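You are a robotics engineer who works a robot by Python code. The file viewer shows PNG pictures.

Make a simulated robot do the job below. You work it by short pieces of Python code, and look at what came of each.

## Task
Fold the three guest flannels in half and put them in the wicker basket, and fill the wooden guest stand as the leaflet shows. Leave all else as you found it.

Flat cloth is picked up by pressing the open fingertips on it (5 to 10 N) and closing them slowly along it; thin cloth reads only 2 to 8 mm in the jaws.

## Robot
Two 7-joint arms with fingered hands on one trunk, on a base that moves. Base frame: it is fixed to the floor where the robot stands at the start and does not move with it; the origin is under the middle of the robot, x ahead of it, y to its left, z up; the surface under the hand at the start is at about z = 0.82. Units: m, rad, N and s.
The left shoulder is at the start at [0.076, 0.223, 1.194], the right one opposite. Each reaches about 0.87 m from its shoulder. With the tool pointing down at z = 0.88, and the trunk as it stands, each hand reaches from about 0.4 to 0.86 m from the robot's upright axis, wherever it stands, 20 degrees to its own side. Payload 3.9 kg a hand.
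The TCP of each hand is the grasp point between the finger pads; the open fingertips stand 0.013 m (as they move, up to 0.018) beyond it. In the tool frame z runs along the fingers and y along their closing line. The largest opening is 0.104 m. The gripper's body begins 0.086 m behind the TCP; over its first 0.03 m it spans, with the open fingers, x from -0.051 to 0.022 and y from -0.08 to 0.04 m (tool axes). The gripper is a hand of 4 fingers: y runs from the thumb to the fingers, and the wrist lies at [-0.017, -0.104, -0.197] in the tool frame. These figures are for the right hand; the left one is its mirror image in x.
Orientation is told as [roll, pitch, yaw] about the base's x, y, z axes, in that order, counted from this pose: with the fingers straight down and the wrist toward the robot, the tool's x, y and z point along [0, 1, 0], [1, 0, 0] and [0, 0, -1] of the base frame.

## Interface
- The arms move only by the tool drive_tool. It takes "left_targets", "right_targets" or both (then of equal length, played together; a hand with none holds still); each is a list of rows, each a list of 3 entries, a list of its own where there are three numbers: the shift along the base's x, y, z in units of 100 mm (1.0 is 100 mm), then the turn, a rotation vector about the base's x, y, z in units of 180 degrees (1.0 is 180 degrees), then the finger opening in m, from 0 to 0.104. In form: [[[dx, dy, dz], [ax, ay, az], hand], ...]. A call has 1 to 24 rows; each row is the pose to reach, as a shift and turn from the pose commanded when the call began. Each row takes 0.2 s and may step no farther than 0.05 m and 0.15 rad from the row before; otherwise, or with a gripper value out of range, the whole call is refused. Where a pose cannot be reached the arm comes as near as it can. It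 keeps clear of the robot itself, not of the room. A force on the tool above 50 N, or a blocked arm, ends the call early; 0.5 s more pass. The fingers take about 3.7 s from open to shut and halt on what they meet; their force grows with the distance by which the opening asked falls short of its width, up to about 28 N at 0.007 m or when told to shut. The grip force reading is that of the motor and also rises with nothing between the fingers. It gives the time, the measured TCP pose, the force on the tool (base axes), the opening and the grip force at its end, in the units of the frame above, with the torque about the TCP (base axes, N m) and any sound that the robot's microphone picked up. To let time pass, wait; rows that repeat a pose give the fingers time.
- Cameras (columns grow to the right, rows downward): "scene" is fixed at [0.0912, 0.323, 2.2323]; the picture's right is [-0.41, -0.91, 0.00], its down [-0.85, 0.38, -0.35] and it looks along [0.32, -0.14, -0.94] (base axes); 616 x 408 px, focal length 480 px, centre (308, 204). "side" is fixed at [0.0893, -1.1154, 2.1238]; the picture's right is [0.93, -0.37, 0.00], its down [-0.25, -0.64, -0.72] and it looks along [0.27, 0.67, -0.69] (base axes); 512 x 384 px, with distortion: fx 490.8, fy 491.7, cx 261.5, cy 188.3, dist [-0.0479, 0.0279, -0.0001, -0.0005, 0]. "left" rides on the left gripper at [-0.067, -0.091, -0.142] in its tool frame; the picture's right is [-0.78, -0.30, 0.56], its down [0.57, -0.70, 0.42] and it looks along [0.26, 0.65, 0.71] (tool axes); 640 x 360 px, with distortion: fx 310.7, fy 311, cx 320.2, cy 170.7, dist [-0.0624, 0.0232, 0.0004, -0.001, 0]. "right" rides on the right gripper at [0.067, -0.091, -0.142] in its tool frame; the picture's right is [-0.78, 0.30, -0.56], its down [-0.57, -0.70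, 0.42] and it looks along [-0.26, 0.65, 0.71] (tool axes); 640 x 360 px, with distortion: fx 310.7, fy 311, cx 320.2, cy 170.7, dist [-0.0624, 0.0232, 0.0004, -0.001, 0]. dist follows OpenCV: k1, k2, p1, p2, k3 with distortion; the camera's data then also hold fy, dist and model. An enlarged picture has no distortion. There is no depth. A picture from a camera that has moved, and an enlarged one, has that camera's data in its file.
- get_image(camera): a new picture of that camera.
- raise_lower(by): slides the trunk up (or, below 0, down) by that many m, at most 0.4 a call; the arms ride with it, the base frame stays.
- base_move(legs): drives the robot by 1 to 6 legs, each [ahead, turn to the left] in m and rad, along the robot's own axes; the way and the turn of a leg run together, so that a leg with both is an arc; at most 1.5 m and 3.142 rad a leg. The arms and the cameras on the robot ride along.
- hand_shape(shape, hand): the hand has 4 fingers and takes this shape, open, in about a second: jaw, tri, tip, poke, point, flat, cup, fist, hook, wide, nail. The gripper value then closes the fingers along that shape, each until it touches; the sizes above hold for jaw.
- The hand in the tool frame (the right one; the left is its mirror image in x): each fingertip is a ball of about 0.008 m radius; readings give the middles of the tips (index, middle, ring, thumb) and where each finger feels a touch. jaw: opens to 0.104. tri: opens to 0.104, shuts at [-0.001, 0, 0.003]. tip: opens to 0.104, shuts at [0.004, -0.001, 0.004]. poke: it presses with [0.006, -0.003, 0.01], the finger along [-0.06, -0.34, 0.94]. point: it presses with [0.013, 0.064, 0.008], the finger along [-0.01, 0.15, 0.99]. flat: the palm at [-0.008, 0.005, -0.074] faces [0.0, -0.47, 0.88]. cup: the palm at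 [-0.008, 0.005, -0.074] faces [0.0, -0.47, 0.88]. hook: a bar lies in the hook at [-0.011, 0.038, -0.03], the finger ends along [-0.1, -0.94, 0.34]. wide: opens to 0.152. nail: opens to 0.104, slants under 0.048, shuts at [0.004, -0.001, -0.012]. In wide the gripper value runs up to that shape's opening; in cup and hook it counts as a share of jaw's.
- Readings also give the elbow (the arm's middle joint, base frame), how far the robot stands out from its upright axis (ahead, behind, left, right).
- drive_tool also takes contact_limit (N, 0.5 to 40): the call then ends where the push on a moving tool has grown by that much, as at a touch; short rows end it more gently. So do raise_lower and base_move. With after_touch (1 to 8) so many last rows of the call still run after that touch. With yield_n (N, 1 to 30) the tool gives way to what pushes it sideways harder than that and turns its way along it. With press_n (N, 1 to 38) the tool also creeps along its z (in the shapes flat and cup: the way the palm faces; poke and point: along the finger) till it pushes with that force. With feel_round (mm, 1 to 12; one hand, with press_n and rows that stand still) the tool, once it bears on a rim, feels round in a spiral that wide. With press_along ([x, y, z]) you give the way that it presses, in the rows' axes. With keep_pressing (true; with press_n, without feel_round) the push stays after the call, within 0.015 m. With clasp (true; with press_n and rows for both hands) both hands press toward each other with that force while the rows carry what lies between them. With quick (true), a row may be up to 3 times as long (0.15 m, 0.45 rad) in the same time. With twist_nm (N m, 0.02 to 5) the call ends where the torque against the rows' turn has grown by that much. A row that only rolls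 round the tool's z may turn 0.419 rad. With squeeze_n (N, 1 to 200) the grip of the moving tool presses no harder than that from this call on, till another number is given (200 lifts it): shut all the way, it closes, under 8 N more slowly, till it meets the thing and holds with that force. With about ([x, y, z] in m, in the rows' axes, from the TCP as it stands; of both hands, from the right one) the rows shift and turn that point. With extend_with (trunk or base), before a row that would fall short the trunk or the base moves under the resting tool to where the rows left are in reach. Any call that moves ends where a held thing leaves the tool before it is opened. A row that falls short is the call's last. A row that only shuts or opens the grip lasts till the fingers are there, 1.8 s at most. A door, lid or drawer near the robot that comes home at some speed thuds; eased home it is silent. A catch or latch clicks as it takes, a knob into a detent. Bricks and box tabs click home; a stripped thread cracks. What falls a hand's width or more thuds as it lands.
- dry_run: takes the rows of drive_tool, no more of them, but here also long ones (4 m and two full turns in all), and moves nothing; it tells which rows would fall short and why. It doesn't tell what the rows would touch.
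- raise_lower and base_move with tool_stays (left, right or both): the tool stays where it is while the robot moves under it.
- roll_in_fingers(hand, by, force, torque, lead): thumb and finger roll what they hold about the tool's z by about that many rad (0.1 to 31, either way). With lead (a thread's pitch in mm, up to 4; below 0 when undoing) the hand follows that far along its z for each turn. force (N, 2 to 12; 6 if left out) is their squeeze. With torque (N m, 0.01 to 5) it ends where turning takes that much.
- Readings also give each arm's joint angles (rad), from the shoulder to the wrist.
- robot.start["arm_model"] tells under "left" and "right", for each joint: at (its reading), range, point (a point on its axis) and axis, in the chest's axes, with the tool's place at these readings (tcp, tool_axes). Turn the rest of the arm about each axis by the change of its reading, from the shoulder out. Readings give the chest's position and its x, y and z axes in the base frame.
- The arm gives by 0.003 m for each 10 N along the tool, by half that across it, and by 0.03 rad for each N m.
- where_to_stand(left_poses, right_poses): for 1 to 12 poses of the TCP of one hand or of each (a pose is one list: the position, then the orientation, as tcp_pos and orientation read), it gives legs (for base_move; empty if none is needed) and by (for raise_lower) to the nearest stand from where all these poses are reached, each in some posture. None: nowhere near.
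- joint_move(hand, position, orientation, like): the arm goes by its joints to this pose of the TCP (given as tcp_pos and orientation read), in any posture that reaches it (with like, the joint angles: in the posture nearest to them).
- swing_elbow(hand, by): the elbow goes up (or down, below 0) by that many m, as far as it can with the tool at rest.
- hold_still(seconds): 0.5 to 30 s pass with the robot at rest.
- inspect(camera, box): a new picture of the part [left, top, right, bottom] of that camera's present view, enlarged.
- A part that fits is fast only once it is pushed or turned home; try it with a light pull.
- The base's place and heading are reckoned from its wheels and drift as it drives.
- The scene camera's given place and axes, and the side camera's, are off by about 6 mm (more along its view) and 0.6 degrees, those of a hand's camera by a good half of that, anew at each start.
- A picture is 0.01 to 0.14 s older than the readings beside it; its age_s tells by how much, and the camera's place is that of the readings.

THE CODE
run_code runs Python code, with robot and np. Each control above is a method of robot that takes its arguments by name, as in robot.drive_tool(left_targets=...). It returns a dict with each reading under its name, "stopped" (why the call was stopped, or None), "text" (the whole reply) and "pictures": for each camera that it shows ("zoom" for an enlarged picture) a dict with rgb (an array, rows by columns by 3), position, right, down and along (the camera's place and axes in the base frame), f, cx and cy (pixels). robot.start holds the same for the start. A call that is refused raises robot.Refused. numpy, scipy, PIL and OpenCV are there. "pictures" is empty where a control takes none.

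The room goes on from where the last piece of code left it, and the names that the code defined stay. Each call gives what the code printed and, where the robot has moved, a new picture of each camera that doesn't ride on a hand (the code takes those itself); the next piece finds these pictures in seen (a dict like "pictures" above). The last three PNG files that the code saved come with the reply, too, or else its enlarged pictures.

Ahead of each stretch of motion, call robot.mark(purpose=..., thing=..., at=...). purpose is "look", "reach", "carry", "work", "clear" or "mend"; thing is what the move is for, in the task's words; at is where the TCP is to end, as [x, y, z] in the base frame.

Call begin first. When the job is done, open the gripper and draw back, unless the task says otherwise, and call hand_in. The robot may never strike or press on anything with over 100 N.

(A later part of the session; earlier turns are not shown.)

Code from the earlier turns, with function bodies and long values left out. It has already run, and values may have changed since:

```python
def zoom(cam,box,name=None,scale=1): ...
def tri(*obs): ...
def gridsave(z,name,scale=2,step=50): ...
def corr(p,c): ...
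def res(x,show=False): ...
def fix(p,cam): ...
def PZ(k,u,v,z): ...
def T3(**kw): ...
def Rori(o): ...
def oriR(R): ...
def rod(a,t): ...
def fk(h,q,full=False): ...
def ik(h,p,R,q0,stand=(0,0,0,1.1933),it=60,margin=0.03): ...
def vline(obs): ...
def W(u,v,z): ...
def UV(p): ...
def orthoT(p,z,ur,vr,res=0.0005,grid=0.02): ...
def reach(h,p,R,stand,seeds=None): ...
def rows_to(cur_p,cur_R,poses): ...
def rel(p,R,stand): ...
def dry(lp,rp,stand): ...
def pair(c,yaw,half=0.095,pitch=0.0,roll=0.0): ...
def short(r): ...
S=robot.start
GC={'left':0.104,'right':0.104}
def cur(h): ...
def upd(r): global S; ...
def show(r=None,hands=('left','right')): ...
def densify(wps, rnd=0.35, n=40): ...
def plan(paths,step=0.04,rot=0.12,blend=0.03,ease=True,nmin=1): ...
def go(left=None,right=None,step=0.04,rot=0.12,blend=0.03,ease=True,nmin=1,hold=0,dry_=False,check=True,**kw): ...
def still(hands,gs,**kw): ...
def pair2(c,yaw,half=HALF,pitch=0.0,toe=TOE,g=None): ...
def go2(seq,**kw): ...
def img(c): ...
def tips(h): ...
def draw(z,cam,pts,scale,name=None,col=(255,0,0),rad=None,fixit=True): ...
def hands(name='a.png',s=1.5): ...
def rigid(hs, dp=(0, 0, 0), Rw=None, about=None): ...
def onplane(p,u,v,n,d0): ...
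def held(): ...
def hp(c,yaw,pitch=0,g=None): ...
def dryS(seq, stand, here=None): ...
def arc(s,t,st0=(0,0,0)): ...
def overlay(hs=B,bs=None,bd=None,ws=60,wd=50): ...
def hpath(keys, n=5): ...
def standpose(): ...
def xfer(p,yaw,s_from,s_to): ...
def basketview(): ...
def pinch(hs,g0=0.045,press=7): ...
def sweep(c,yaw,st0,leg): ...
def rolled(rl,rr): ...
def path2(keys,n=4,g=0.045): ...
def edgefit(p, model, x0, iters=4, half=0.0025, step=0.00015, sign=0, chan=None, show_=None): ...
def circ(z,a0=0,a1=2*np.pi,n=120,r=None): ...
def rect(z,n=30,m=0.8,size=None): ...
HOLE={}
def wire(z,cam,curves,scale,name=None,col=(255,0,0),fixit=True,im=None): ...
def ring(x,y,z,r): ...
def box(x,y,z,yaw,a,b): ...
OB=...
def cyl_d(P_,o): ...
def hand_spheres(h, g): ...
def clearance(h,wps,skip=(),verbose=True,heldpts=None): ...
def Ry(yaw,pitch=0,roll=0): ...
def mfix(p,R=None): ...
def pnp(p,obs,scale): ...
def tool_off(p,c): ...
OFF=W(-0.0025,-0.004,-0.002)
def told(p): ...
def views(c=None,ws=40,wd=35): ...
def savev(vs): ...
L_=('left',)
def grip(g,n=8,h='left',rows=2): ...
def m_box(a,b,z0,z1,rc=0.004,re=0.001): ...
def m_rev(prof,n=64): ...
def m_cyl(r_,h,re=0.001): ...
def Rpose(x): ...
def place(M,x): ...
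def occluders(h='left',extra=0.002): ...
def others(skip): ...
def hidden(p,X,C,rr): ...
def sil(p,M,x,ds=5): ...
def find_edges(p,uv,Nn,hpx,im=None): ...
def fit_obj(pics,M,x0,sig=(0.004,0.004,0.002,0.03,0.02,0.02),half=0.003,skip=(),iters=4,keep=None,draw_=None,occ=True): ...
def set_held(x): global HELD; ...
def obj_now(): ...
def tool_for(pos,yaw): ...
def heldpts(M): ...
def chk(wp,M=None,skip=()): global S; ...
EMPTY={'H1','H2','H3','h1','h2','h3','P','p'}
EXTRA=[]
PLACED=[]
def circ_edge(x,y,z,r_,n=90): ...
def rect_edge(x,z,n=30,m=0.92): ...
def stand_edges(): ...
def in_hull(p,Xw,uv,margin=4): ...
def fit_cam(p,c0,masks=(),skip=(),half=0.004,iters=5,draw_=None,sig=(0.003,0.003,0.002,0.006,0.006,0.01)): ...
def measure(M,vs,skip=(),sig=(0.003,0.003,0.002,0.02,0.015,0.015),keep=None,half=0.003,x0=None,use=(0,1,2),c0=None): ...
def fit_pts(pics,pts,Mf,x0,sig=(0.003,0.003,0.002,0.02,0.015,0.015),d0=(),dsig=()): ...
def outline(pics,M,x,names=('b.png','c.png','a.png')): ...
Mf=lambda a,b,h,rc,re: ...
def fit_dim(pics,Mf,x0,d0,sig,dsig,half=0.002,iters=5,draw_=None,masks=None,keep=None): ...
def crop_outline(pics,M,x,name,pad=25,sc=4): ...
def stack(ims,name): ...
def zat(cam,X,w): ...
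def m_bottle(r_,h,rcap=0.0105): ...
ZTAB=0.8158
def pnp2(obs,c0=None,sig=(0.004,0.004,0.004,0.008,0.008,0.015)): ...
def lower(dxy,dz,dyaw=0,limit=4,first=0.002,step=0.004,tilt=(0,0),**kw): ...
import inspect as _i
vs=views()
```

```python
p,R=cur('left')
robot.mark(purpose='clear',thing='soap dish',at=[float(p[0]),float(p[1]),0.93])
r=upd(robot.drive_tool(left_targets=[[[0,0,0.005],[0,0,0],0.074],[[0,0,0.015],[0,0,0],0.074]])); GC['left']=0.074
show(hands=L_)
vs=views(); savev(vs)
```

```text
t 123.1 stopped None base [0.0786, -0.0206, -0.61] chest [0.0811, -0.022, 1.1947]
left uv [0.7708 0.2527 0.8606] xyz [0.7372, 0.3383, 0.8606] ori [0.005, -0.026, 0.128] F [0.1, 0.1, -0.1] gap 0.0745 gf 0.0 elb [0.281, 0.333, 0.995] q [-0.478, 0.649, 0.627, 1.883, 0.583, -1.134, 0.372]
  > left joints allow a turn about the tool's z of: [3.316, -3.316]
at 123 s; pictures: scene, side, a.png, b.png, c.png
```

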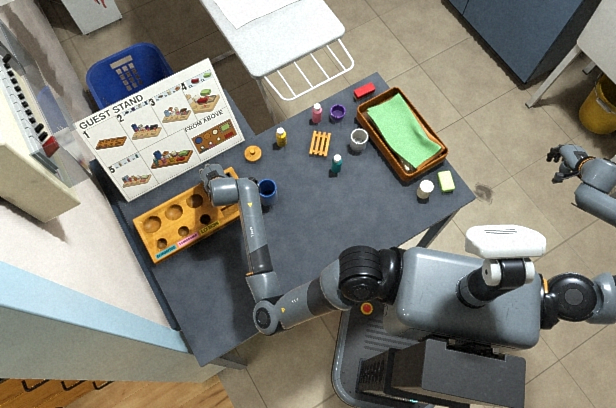

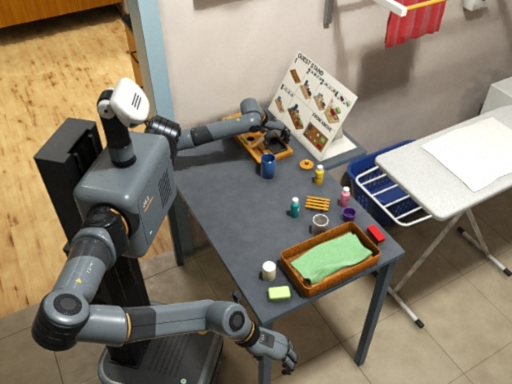

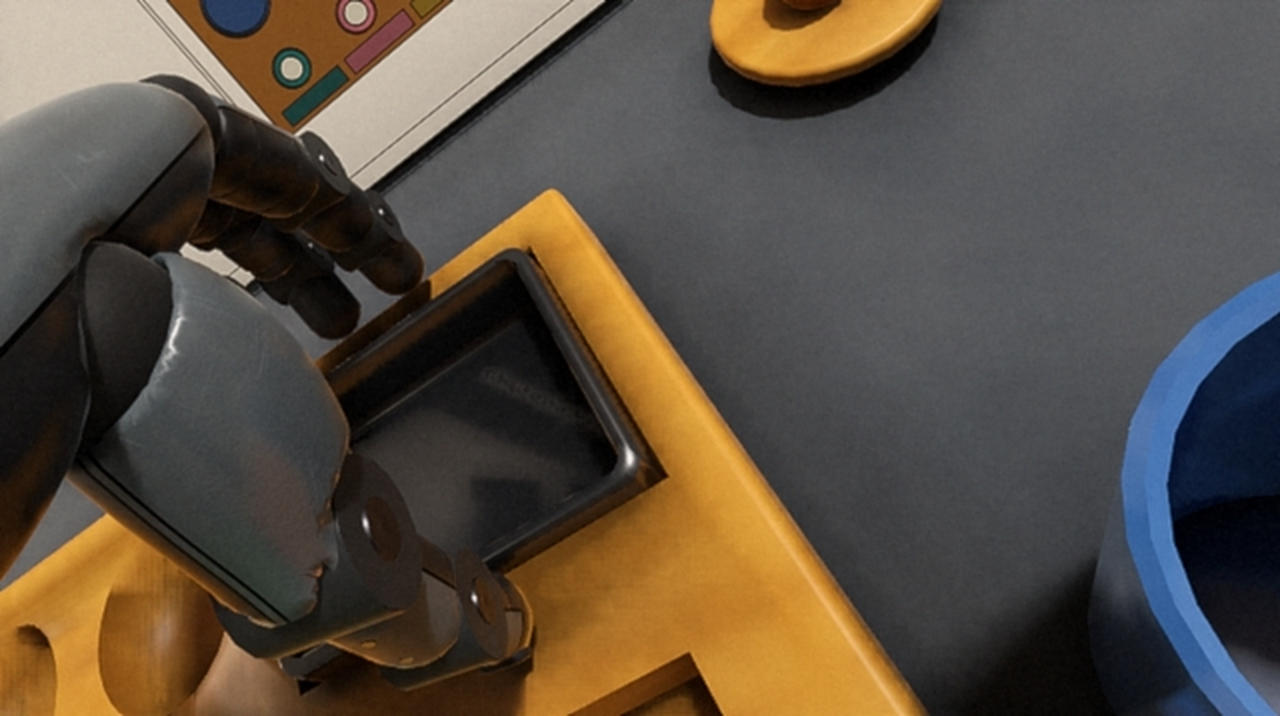

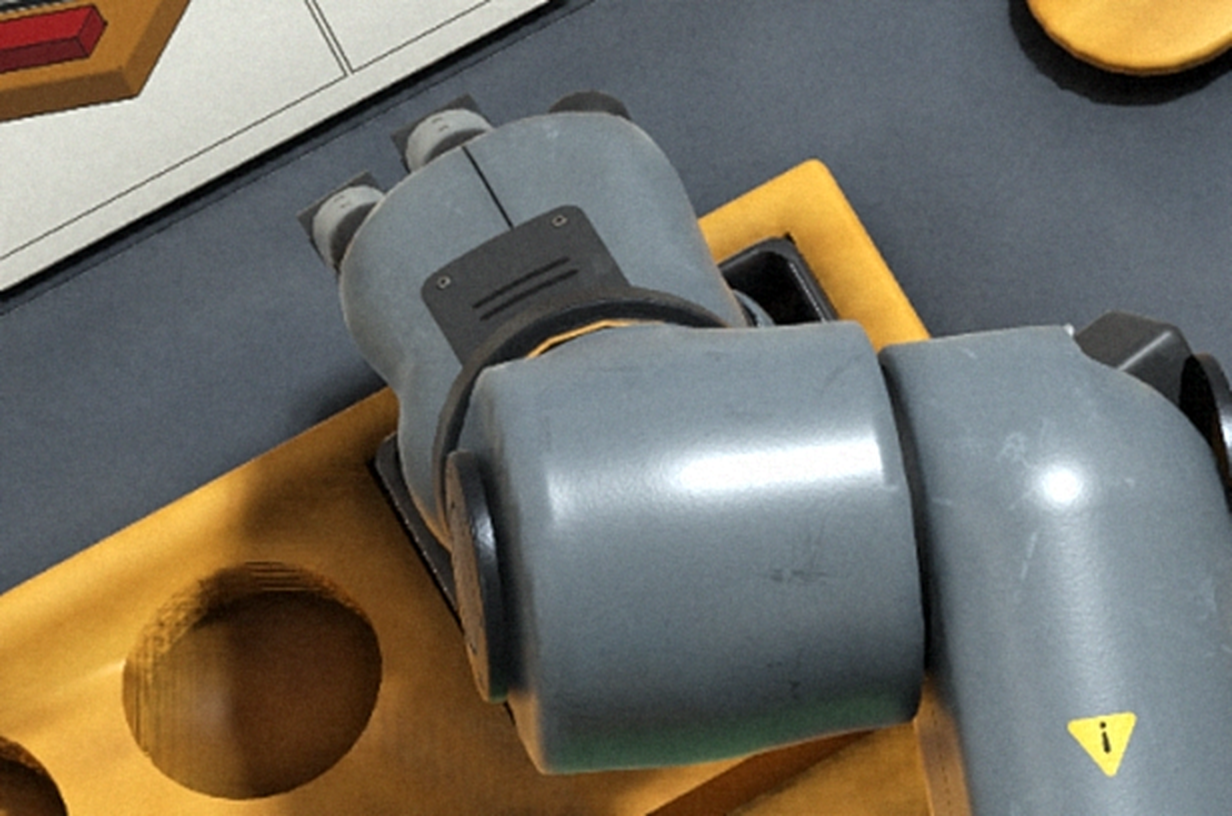

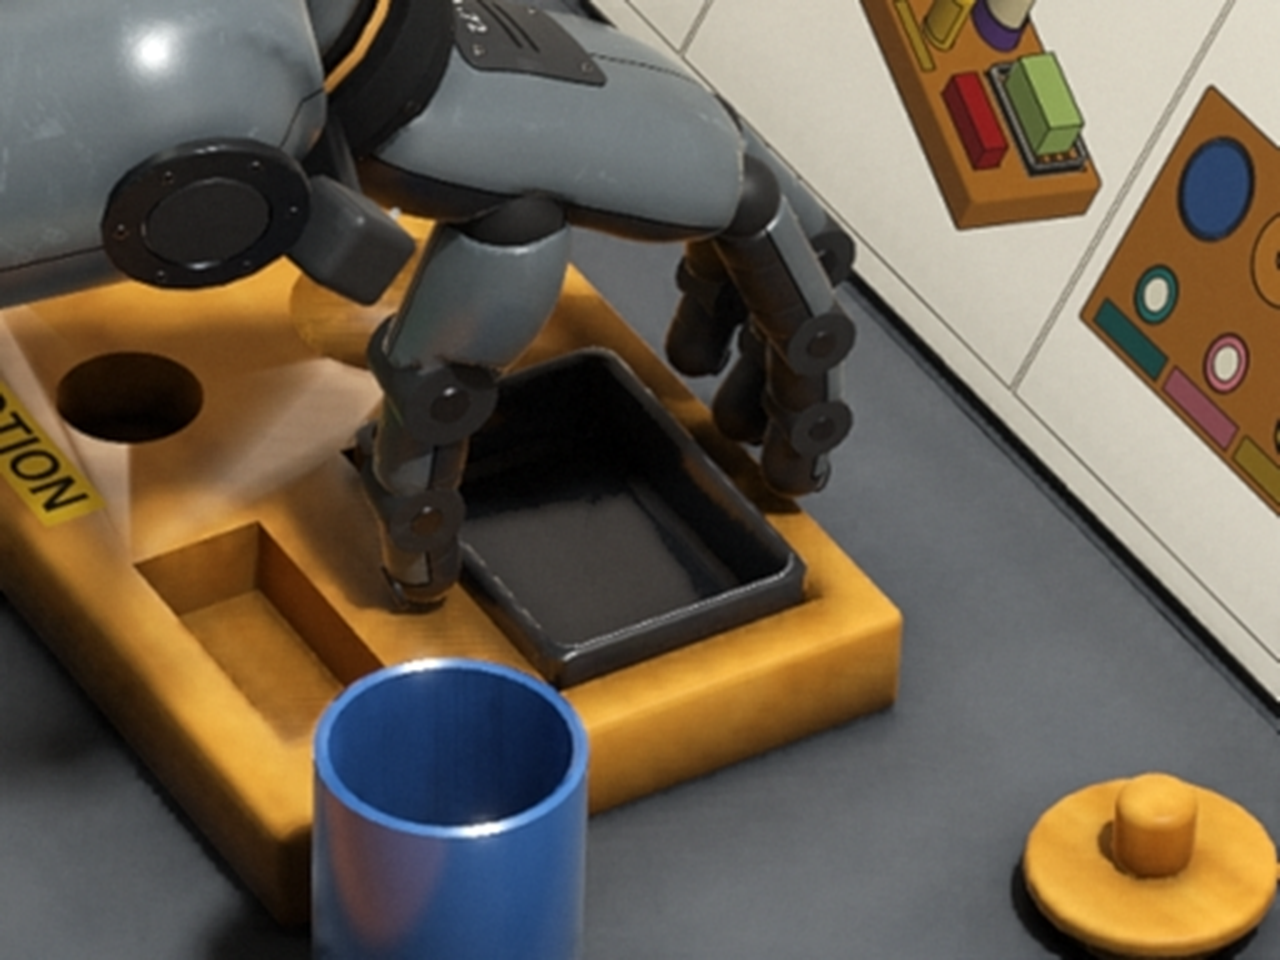

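```python
EMPTY.discard('P')
z=zoom('scene',[65,50,255,205],'a.png',2.2)
z1=zat('scene',[0.8311,-0.1131,0.84],25); z2=zat('side',[0.8311,-0.1131,0.84],22)
Mp=m_cyl(0.025,0.036,0.001)
x,sd=fit_obj([fix(z1,'scene'),fix(z2,'side')],Mp,[0.8311,-0.1131,ZTAB,0,0,0],sig=(0.003,0.003,0.001,0.001,0.001,0.001),skip=('purple',),draw_=['b.png','c.png'])
print(x.round(4),sd.round(4))
```

```text
[ 0.8346 -0.1125  0.8159 -0.     -0.     -0.    ] [0.0003 0.0002 0.0005 0.001  0.001  0.001 ]
at 123 s; pictures: a.png, b.png, c.png
```

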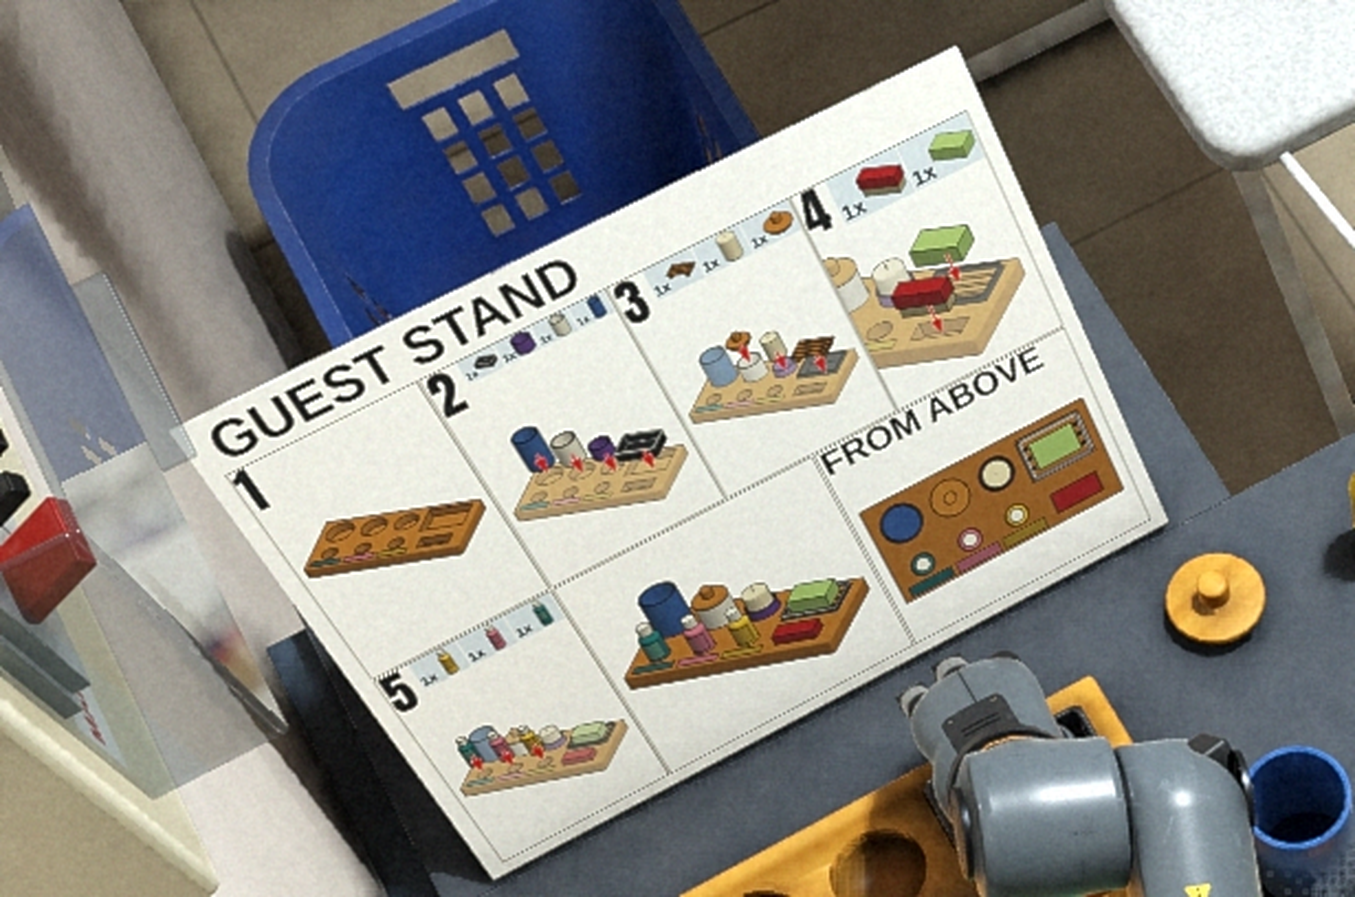

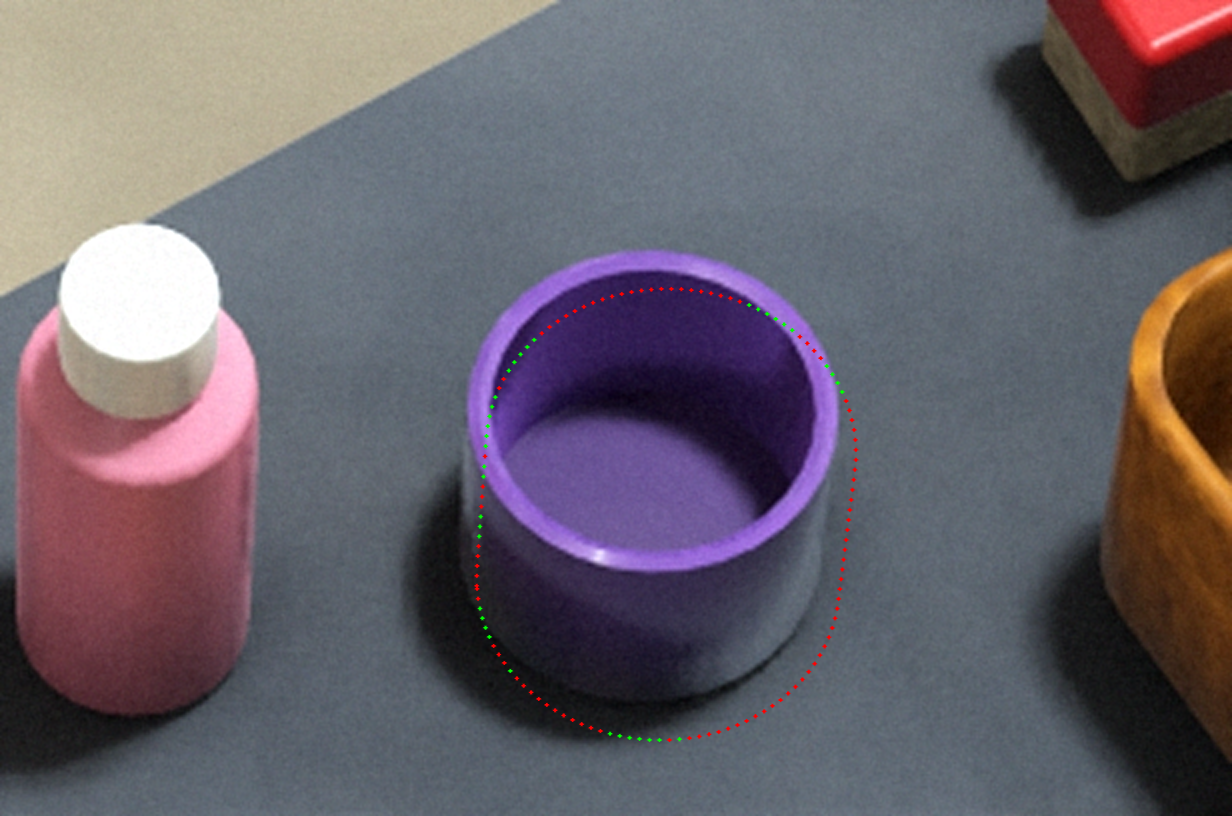

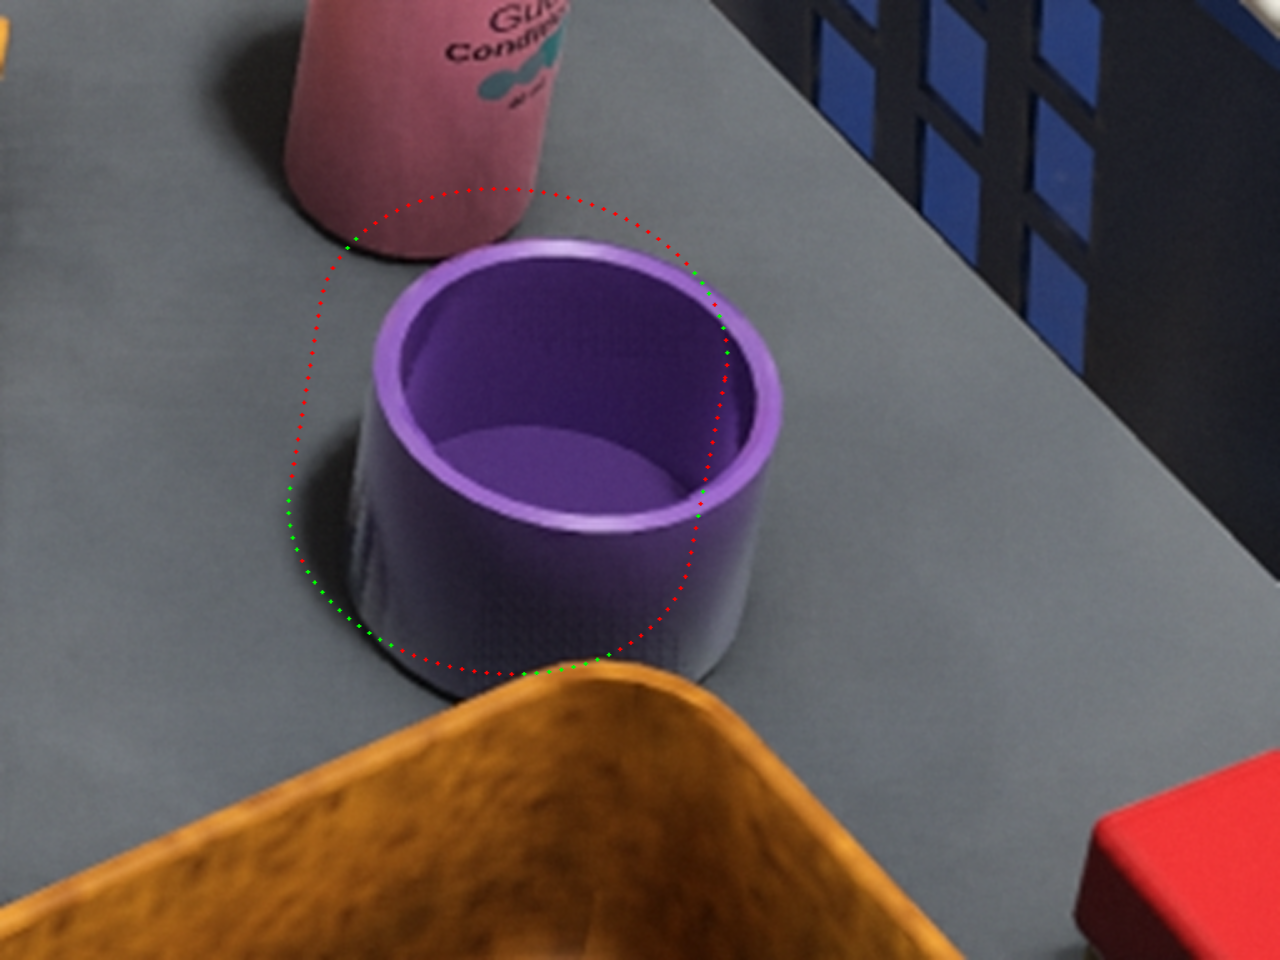

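```python
x,sd=fit_obj([z1,z2],Mp,[0.8311,-0.1131,ZTAB,0,0,0],sig=(0.003,0.003,0.001,0.001,0.001,0.001),skip=('purple',),half=0.002,draw_=['b.png','c.png'])
print(x.round(4),sd.round(4)); XP=x
for yaw in (0.1,-0.1,-0.3,-0.45,-0.6):
    Rg=Ry(yaw,-0.025); pg=told([XP[0],XP[1],0.8518-0.005])
    p,R=cur('left')
    wp=[(p+[0,0,0.05],R,0.074),(np.array([0.76,0.25,0.955]),Ry(0.05),0.074),(np.array([pg[0]-0.005,pg[1]+0.05,0.955]),Ry(yaw),0.074),(pg+[0,0,0.07],Rg,0.074),(pg,Rg,0.074)]
    print(yaw); chk(wp)
```

```text
[ 8.316e-01 -1.135e-01  8.159e-01 -0.000e+00 -1.000e-04 -0.000e+00] [0.0001 0.0001 0.0002 0.001  0.001  0.001 ]
0.1
left {'hand-pink': 0.011, 'hand-purple': 0.01, 'ikerr': 0.0} elbow [0.485 0.145 1.   ] q [ 0.49  0.63 -0.44  1.44  0.16 -1.37  1.17]
-0.1
left {'hand-pink': 0.021, 'hand-purple': 0.01, 'ikerr': 0.0} elbow [0.481 0.161 0.999] q [ 0.45  0.66 -0.41  1.49  0.24 -1.26  0.97]
-0.3
left {'hand-pink': 0.024, 'hand-purple': 0.01, 'ikerr': 0.0} elbow [0.479 0.172 1.   ] q [ 0.42  0.69 -0.36  1.51  0.35 -1.16  0.75]
-0.45
left {'hand-pink': 0.026, 'hand-purple': 0.01, 'ikerr': 0.0} elbow [0.479 0.179 1.002] q [ 0.41  0.71 -0.33  1.52  0.45 -1.1   0.56]
-0.6
left {'hand-pink': 0.028, 'hand-purple': 0.01, 'ikerr': 0.0} elbow [0.481 0.183 1.005] q [ 0.4   0.72 -0.31  1.51  0.58 -1.06  0.37]
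at 123 s; pictures: b.png, c.png
```

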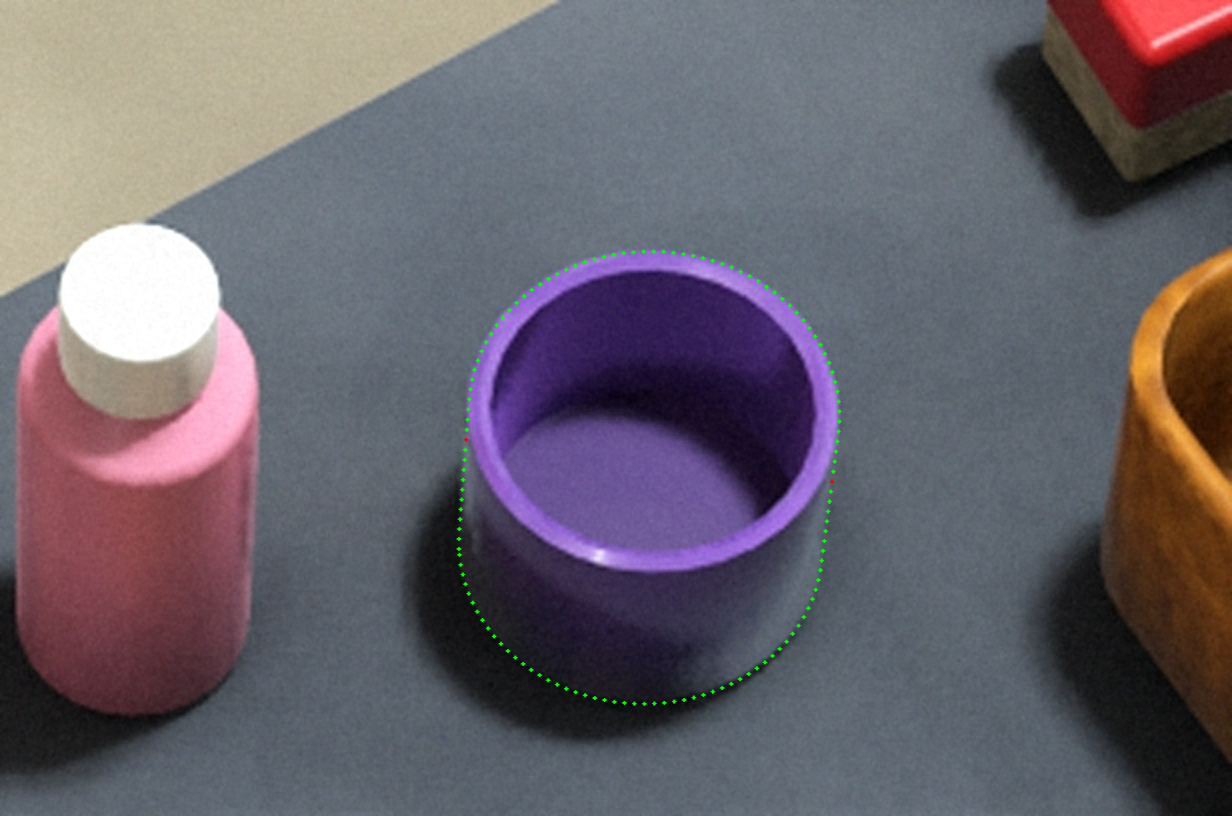

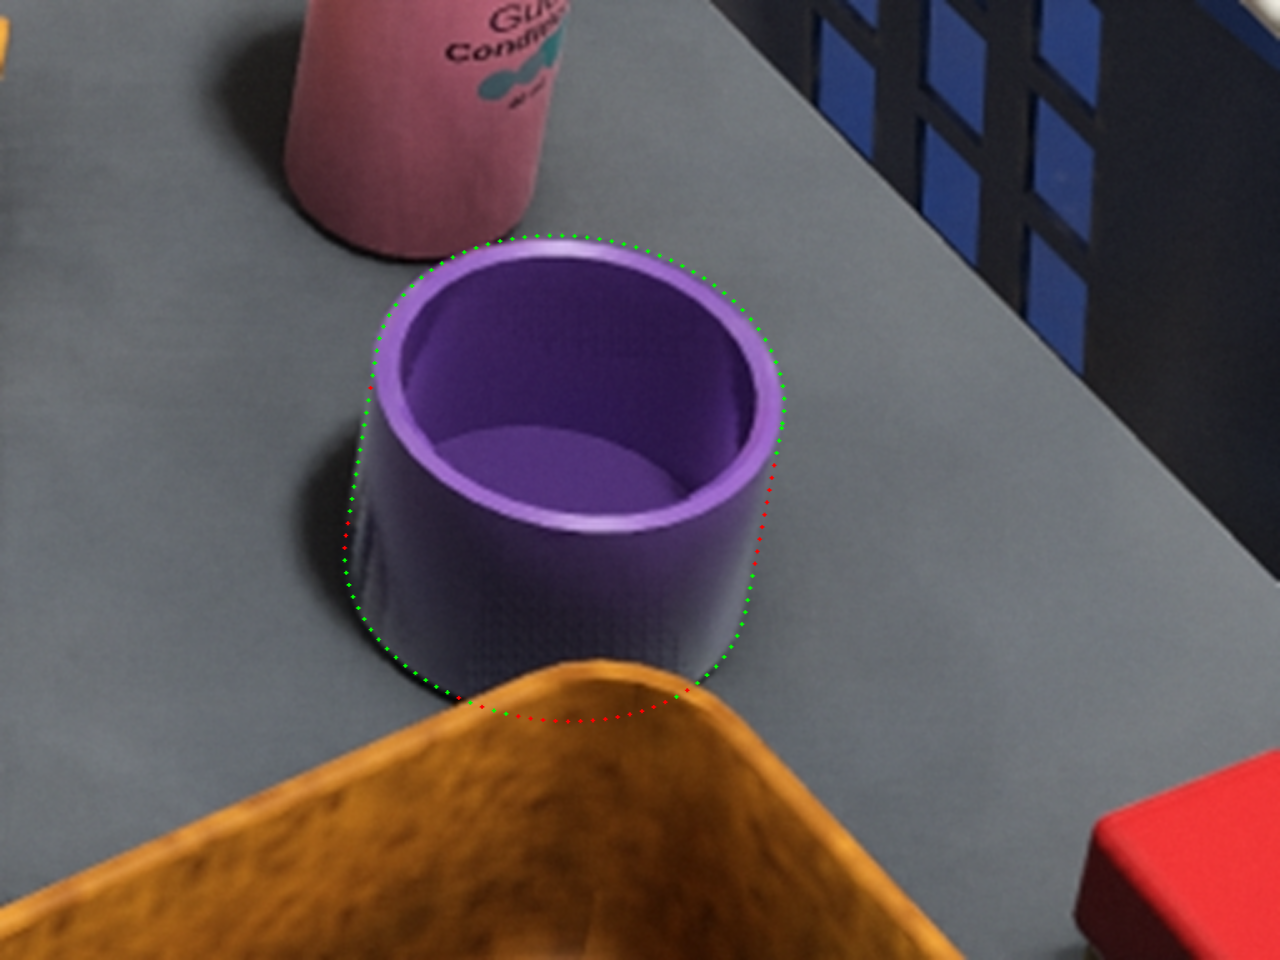

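```python
yaw=-0.3; Rg=Ry(yaw,-0.025); pg=told([XP[0],XP[1],0.8515-0.005]); p,R=cur('left')
wp=[(p+[0,0,0.05],R,0.074),(np.array([0.76,0.25,0.955]),Ry(0.05),0.074),(np.array([pg[0]-0.005,pg[1]+0.05,0.955]),Ry(yaw),0.074),(pg+[0,0,0.07],Rg,0.074),(pg,Rg,0.074)]
robot.mark(purpose='reach',thing='purple candle cup',at=[float(a) for a in pg])
r=go(left=wp,step=0.04,blend=0.025); show(hands=L_)
vs=views(); savev(vs)
```

```text
t 126.9 stopped None base [0.0786, -0.0206, -0.61] chest [0.0811, -0.0222, 1.1946]
left uv [ 0.8151 -0.2035  0.8478] xyz [0.8329, -0.1099, 0.8478] ori [-0.002, -0.021, -0.305] F [-0.1, 0.0, -0.2] gap 0.0745 gf 0.2 elb [0.4792, 0.1751, 1.001] q [0.415, 0.696, -0.356, 1.515, 0.363, -1.161, 0.733]
  > left joints allow a turn about the tool's z of: [1.571, -1.745]
at 127 s; pictures: scene, side, a.png, b.png, c.png
```

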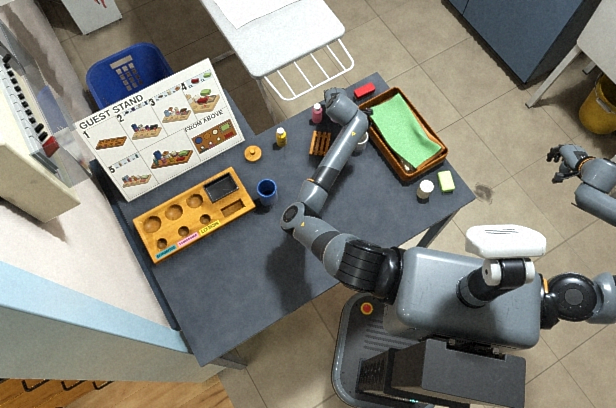

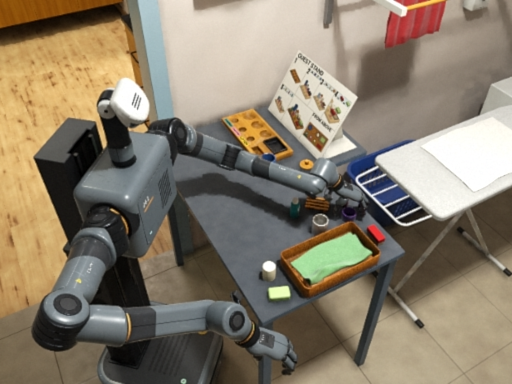

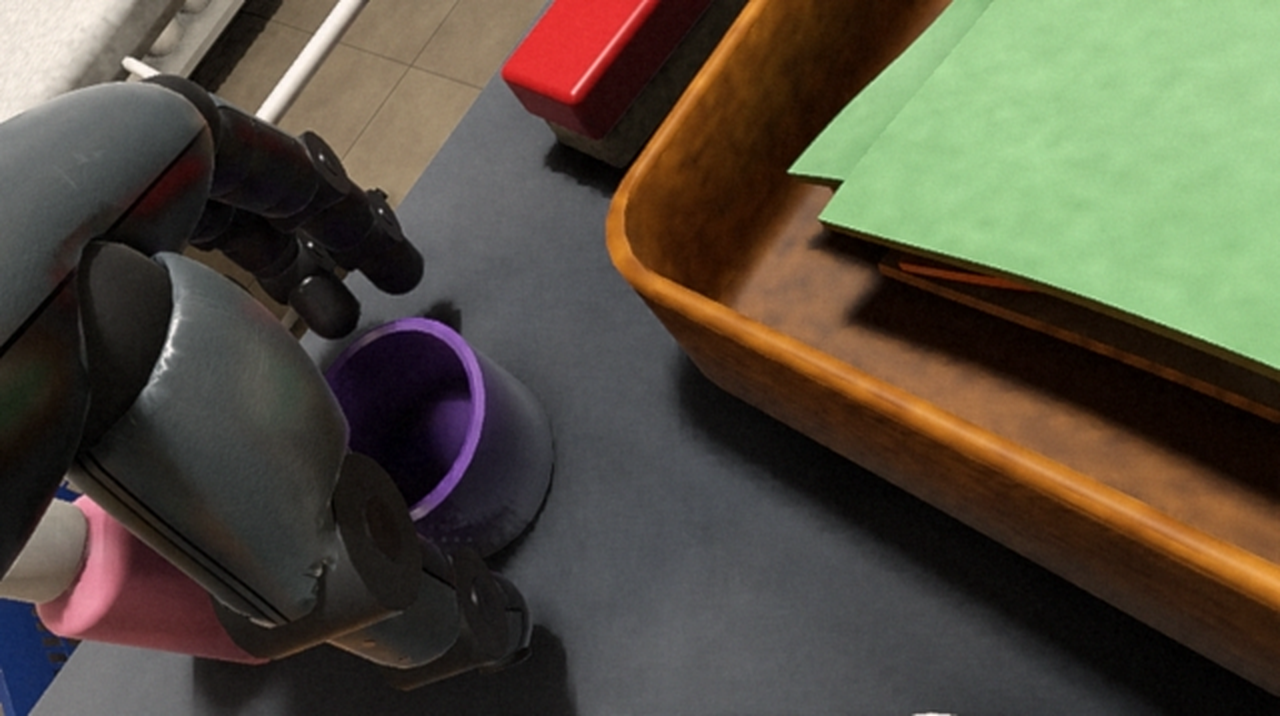

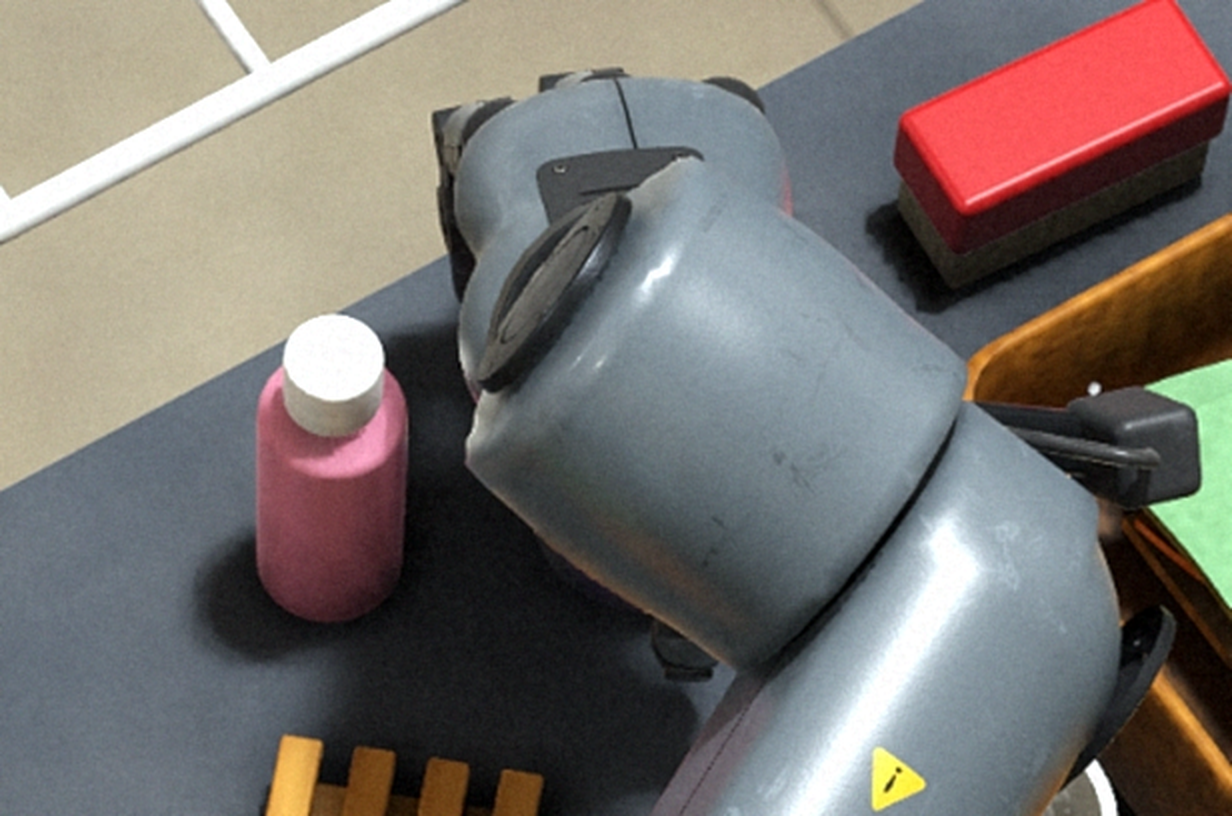

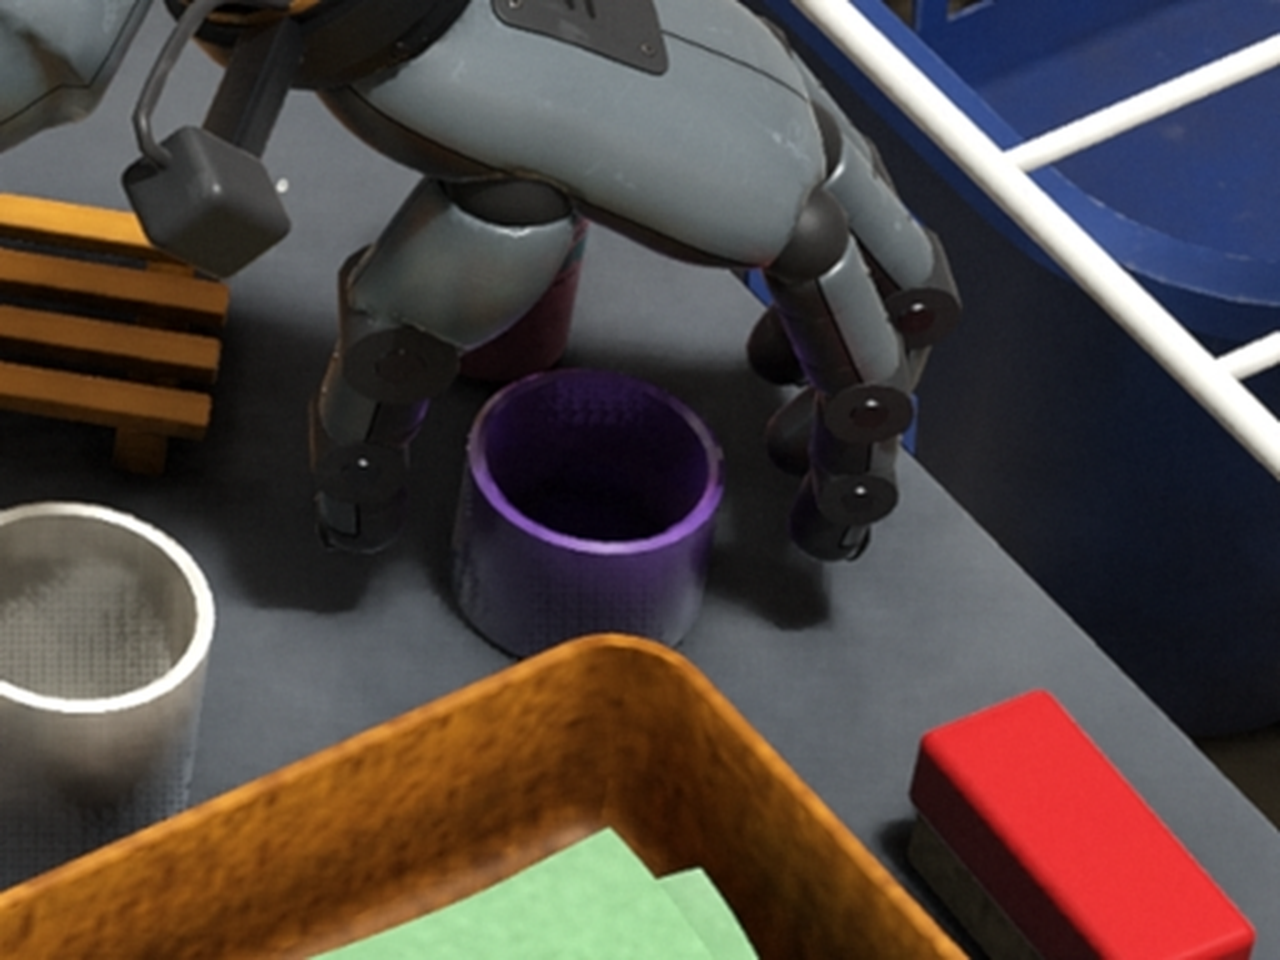

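```python
Mp=m_cyl(0.0247,0.0357,0.0007)
def inhand(M,zl,x0,skip=(),sig=(0.003,0.003,0.003,0.001,0.004,0.004),keep=None,half=0.003,name='a.png'):
    ql=corr(mfix(zl),np.r_[OFF,0,0,0])
    x,sd=fit_obj([ql],M,x0,sig=sig,skip=skip,keep=keep,half=half,draw_=[name])
    p,R=cur('left'); print('x',x.round(4),'minus x0 uv',UV(x[:3]-np.array(x0[:3])),'sd',sd.round(4),'in tool',(R.T@(x[:3]-p-OFF)).round(4)); return x
xh=inhand(Mp,vs[2],XP,skip=('purple',))
print(tips('left')+OFF)
```

```text
x [ 8.298e-01 -1.153e-01  8.164e-01 -0.000e+00  4.000e-04  1.000e-04] minus x0 uv [-0.002  -0.0016  0.0004] sd [0.0009 0.0003 0.0014 0.001  0.0039 0.004 ] in tool [-0.0014 -0.0013  0.0294]
[[ 0.86945003 -0.13774015  0.84234251]
 [ 0.87669542 -0.11674767  0.84201078]
 [ 0.88360308 -0.09627118  0.84487745]
 [ 0.78682997 -0.10008902  0.84202799]]
at 127 s; pictures: a.png
```

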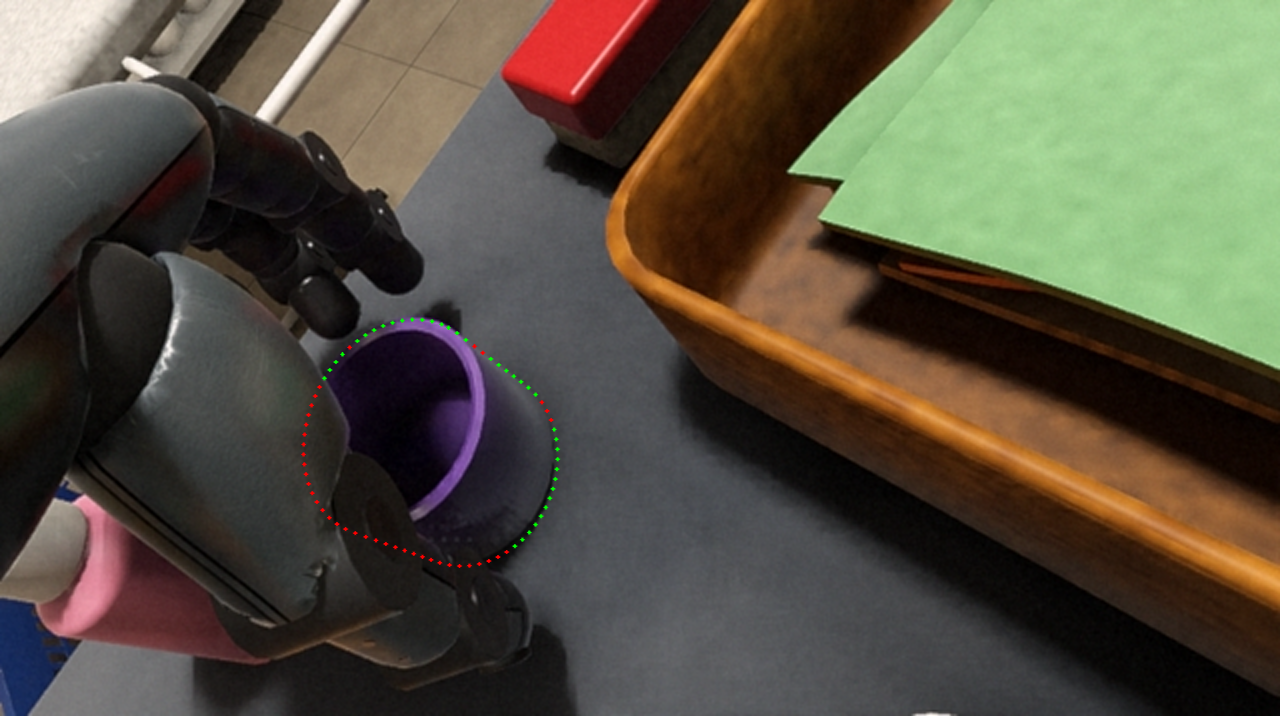

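```python
r=grip(0.037,8); show(hands=L_); print(S['left_fingertips'])
vs=views(); savev(vs)
xh=inhand(Mp,vs[2],xh,skip=('purple',))
```

```text
t 128.6 stopped None base [0.0786, -0.0206, -0.61] chest [0.0811, -0.0221, 1.1946]
left uv [ 0.815  -0.2035  0.8483] xyz [0.8328, -0.1099, 0.8483] ori [-0.002, -0.021, -0.305] F [0.1, -0.3, -0.3] gap 0.0411 gf 7.7 elb [0.4792, 0.1751, 1.001] q [0.414, 0.696, -0.356, 1.517, 0.361, -1.161, 0.733]
  > left_touch: [[-0.0069, 0.0218, 0.0032], [0.0089, 0.0232, 0.0043], -, [-0.0008, -0.0251, 0.0035]]
  > left joints allow a turn about the tool's z of: [1.571, -1.745]
[[-0.0091, 0.0278, 0.0036], [0.0115, 0.0275, 0.0038], [0.0309, 0.0225, -0.0005], [-0.0003, -0.0323, 0.0034]]
x [ 8.287e-01 -1.152e-01  8.166e-01 -0.000e+00  4.000e-04  2.000e-04] minus x0 uv [-0.0011  0.0002  0.0003] sd [0.0008 0.0002 0.0012 0.001  0.0039 0.004 ] in tool [-0.0016 -0.0023  0.0296]
at 129 s; pictures: scene, side, b.png, c.png, a.png
```

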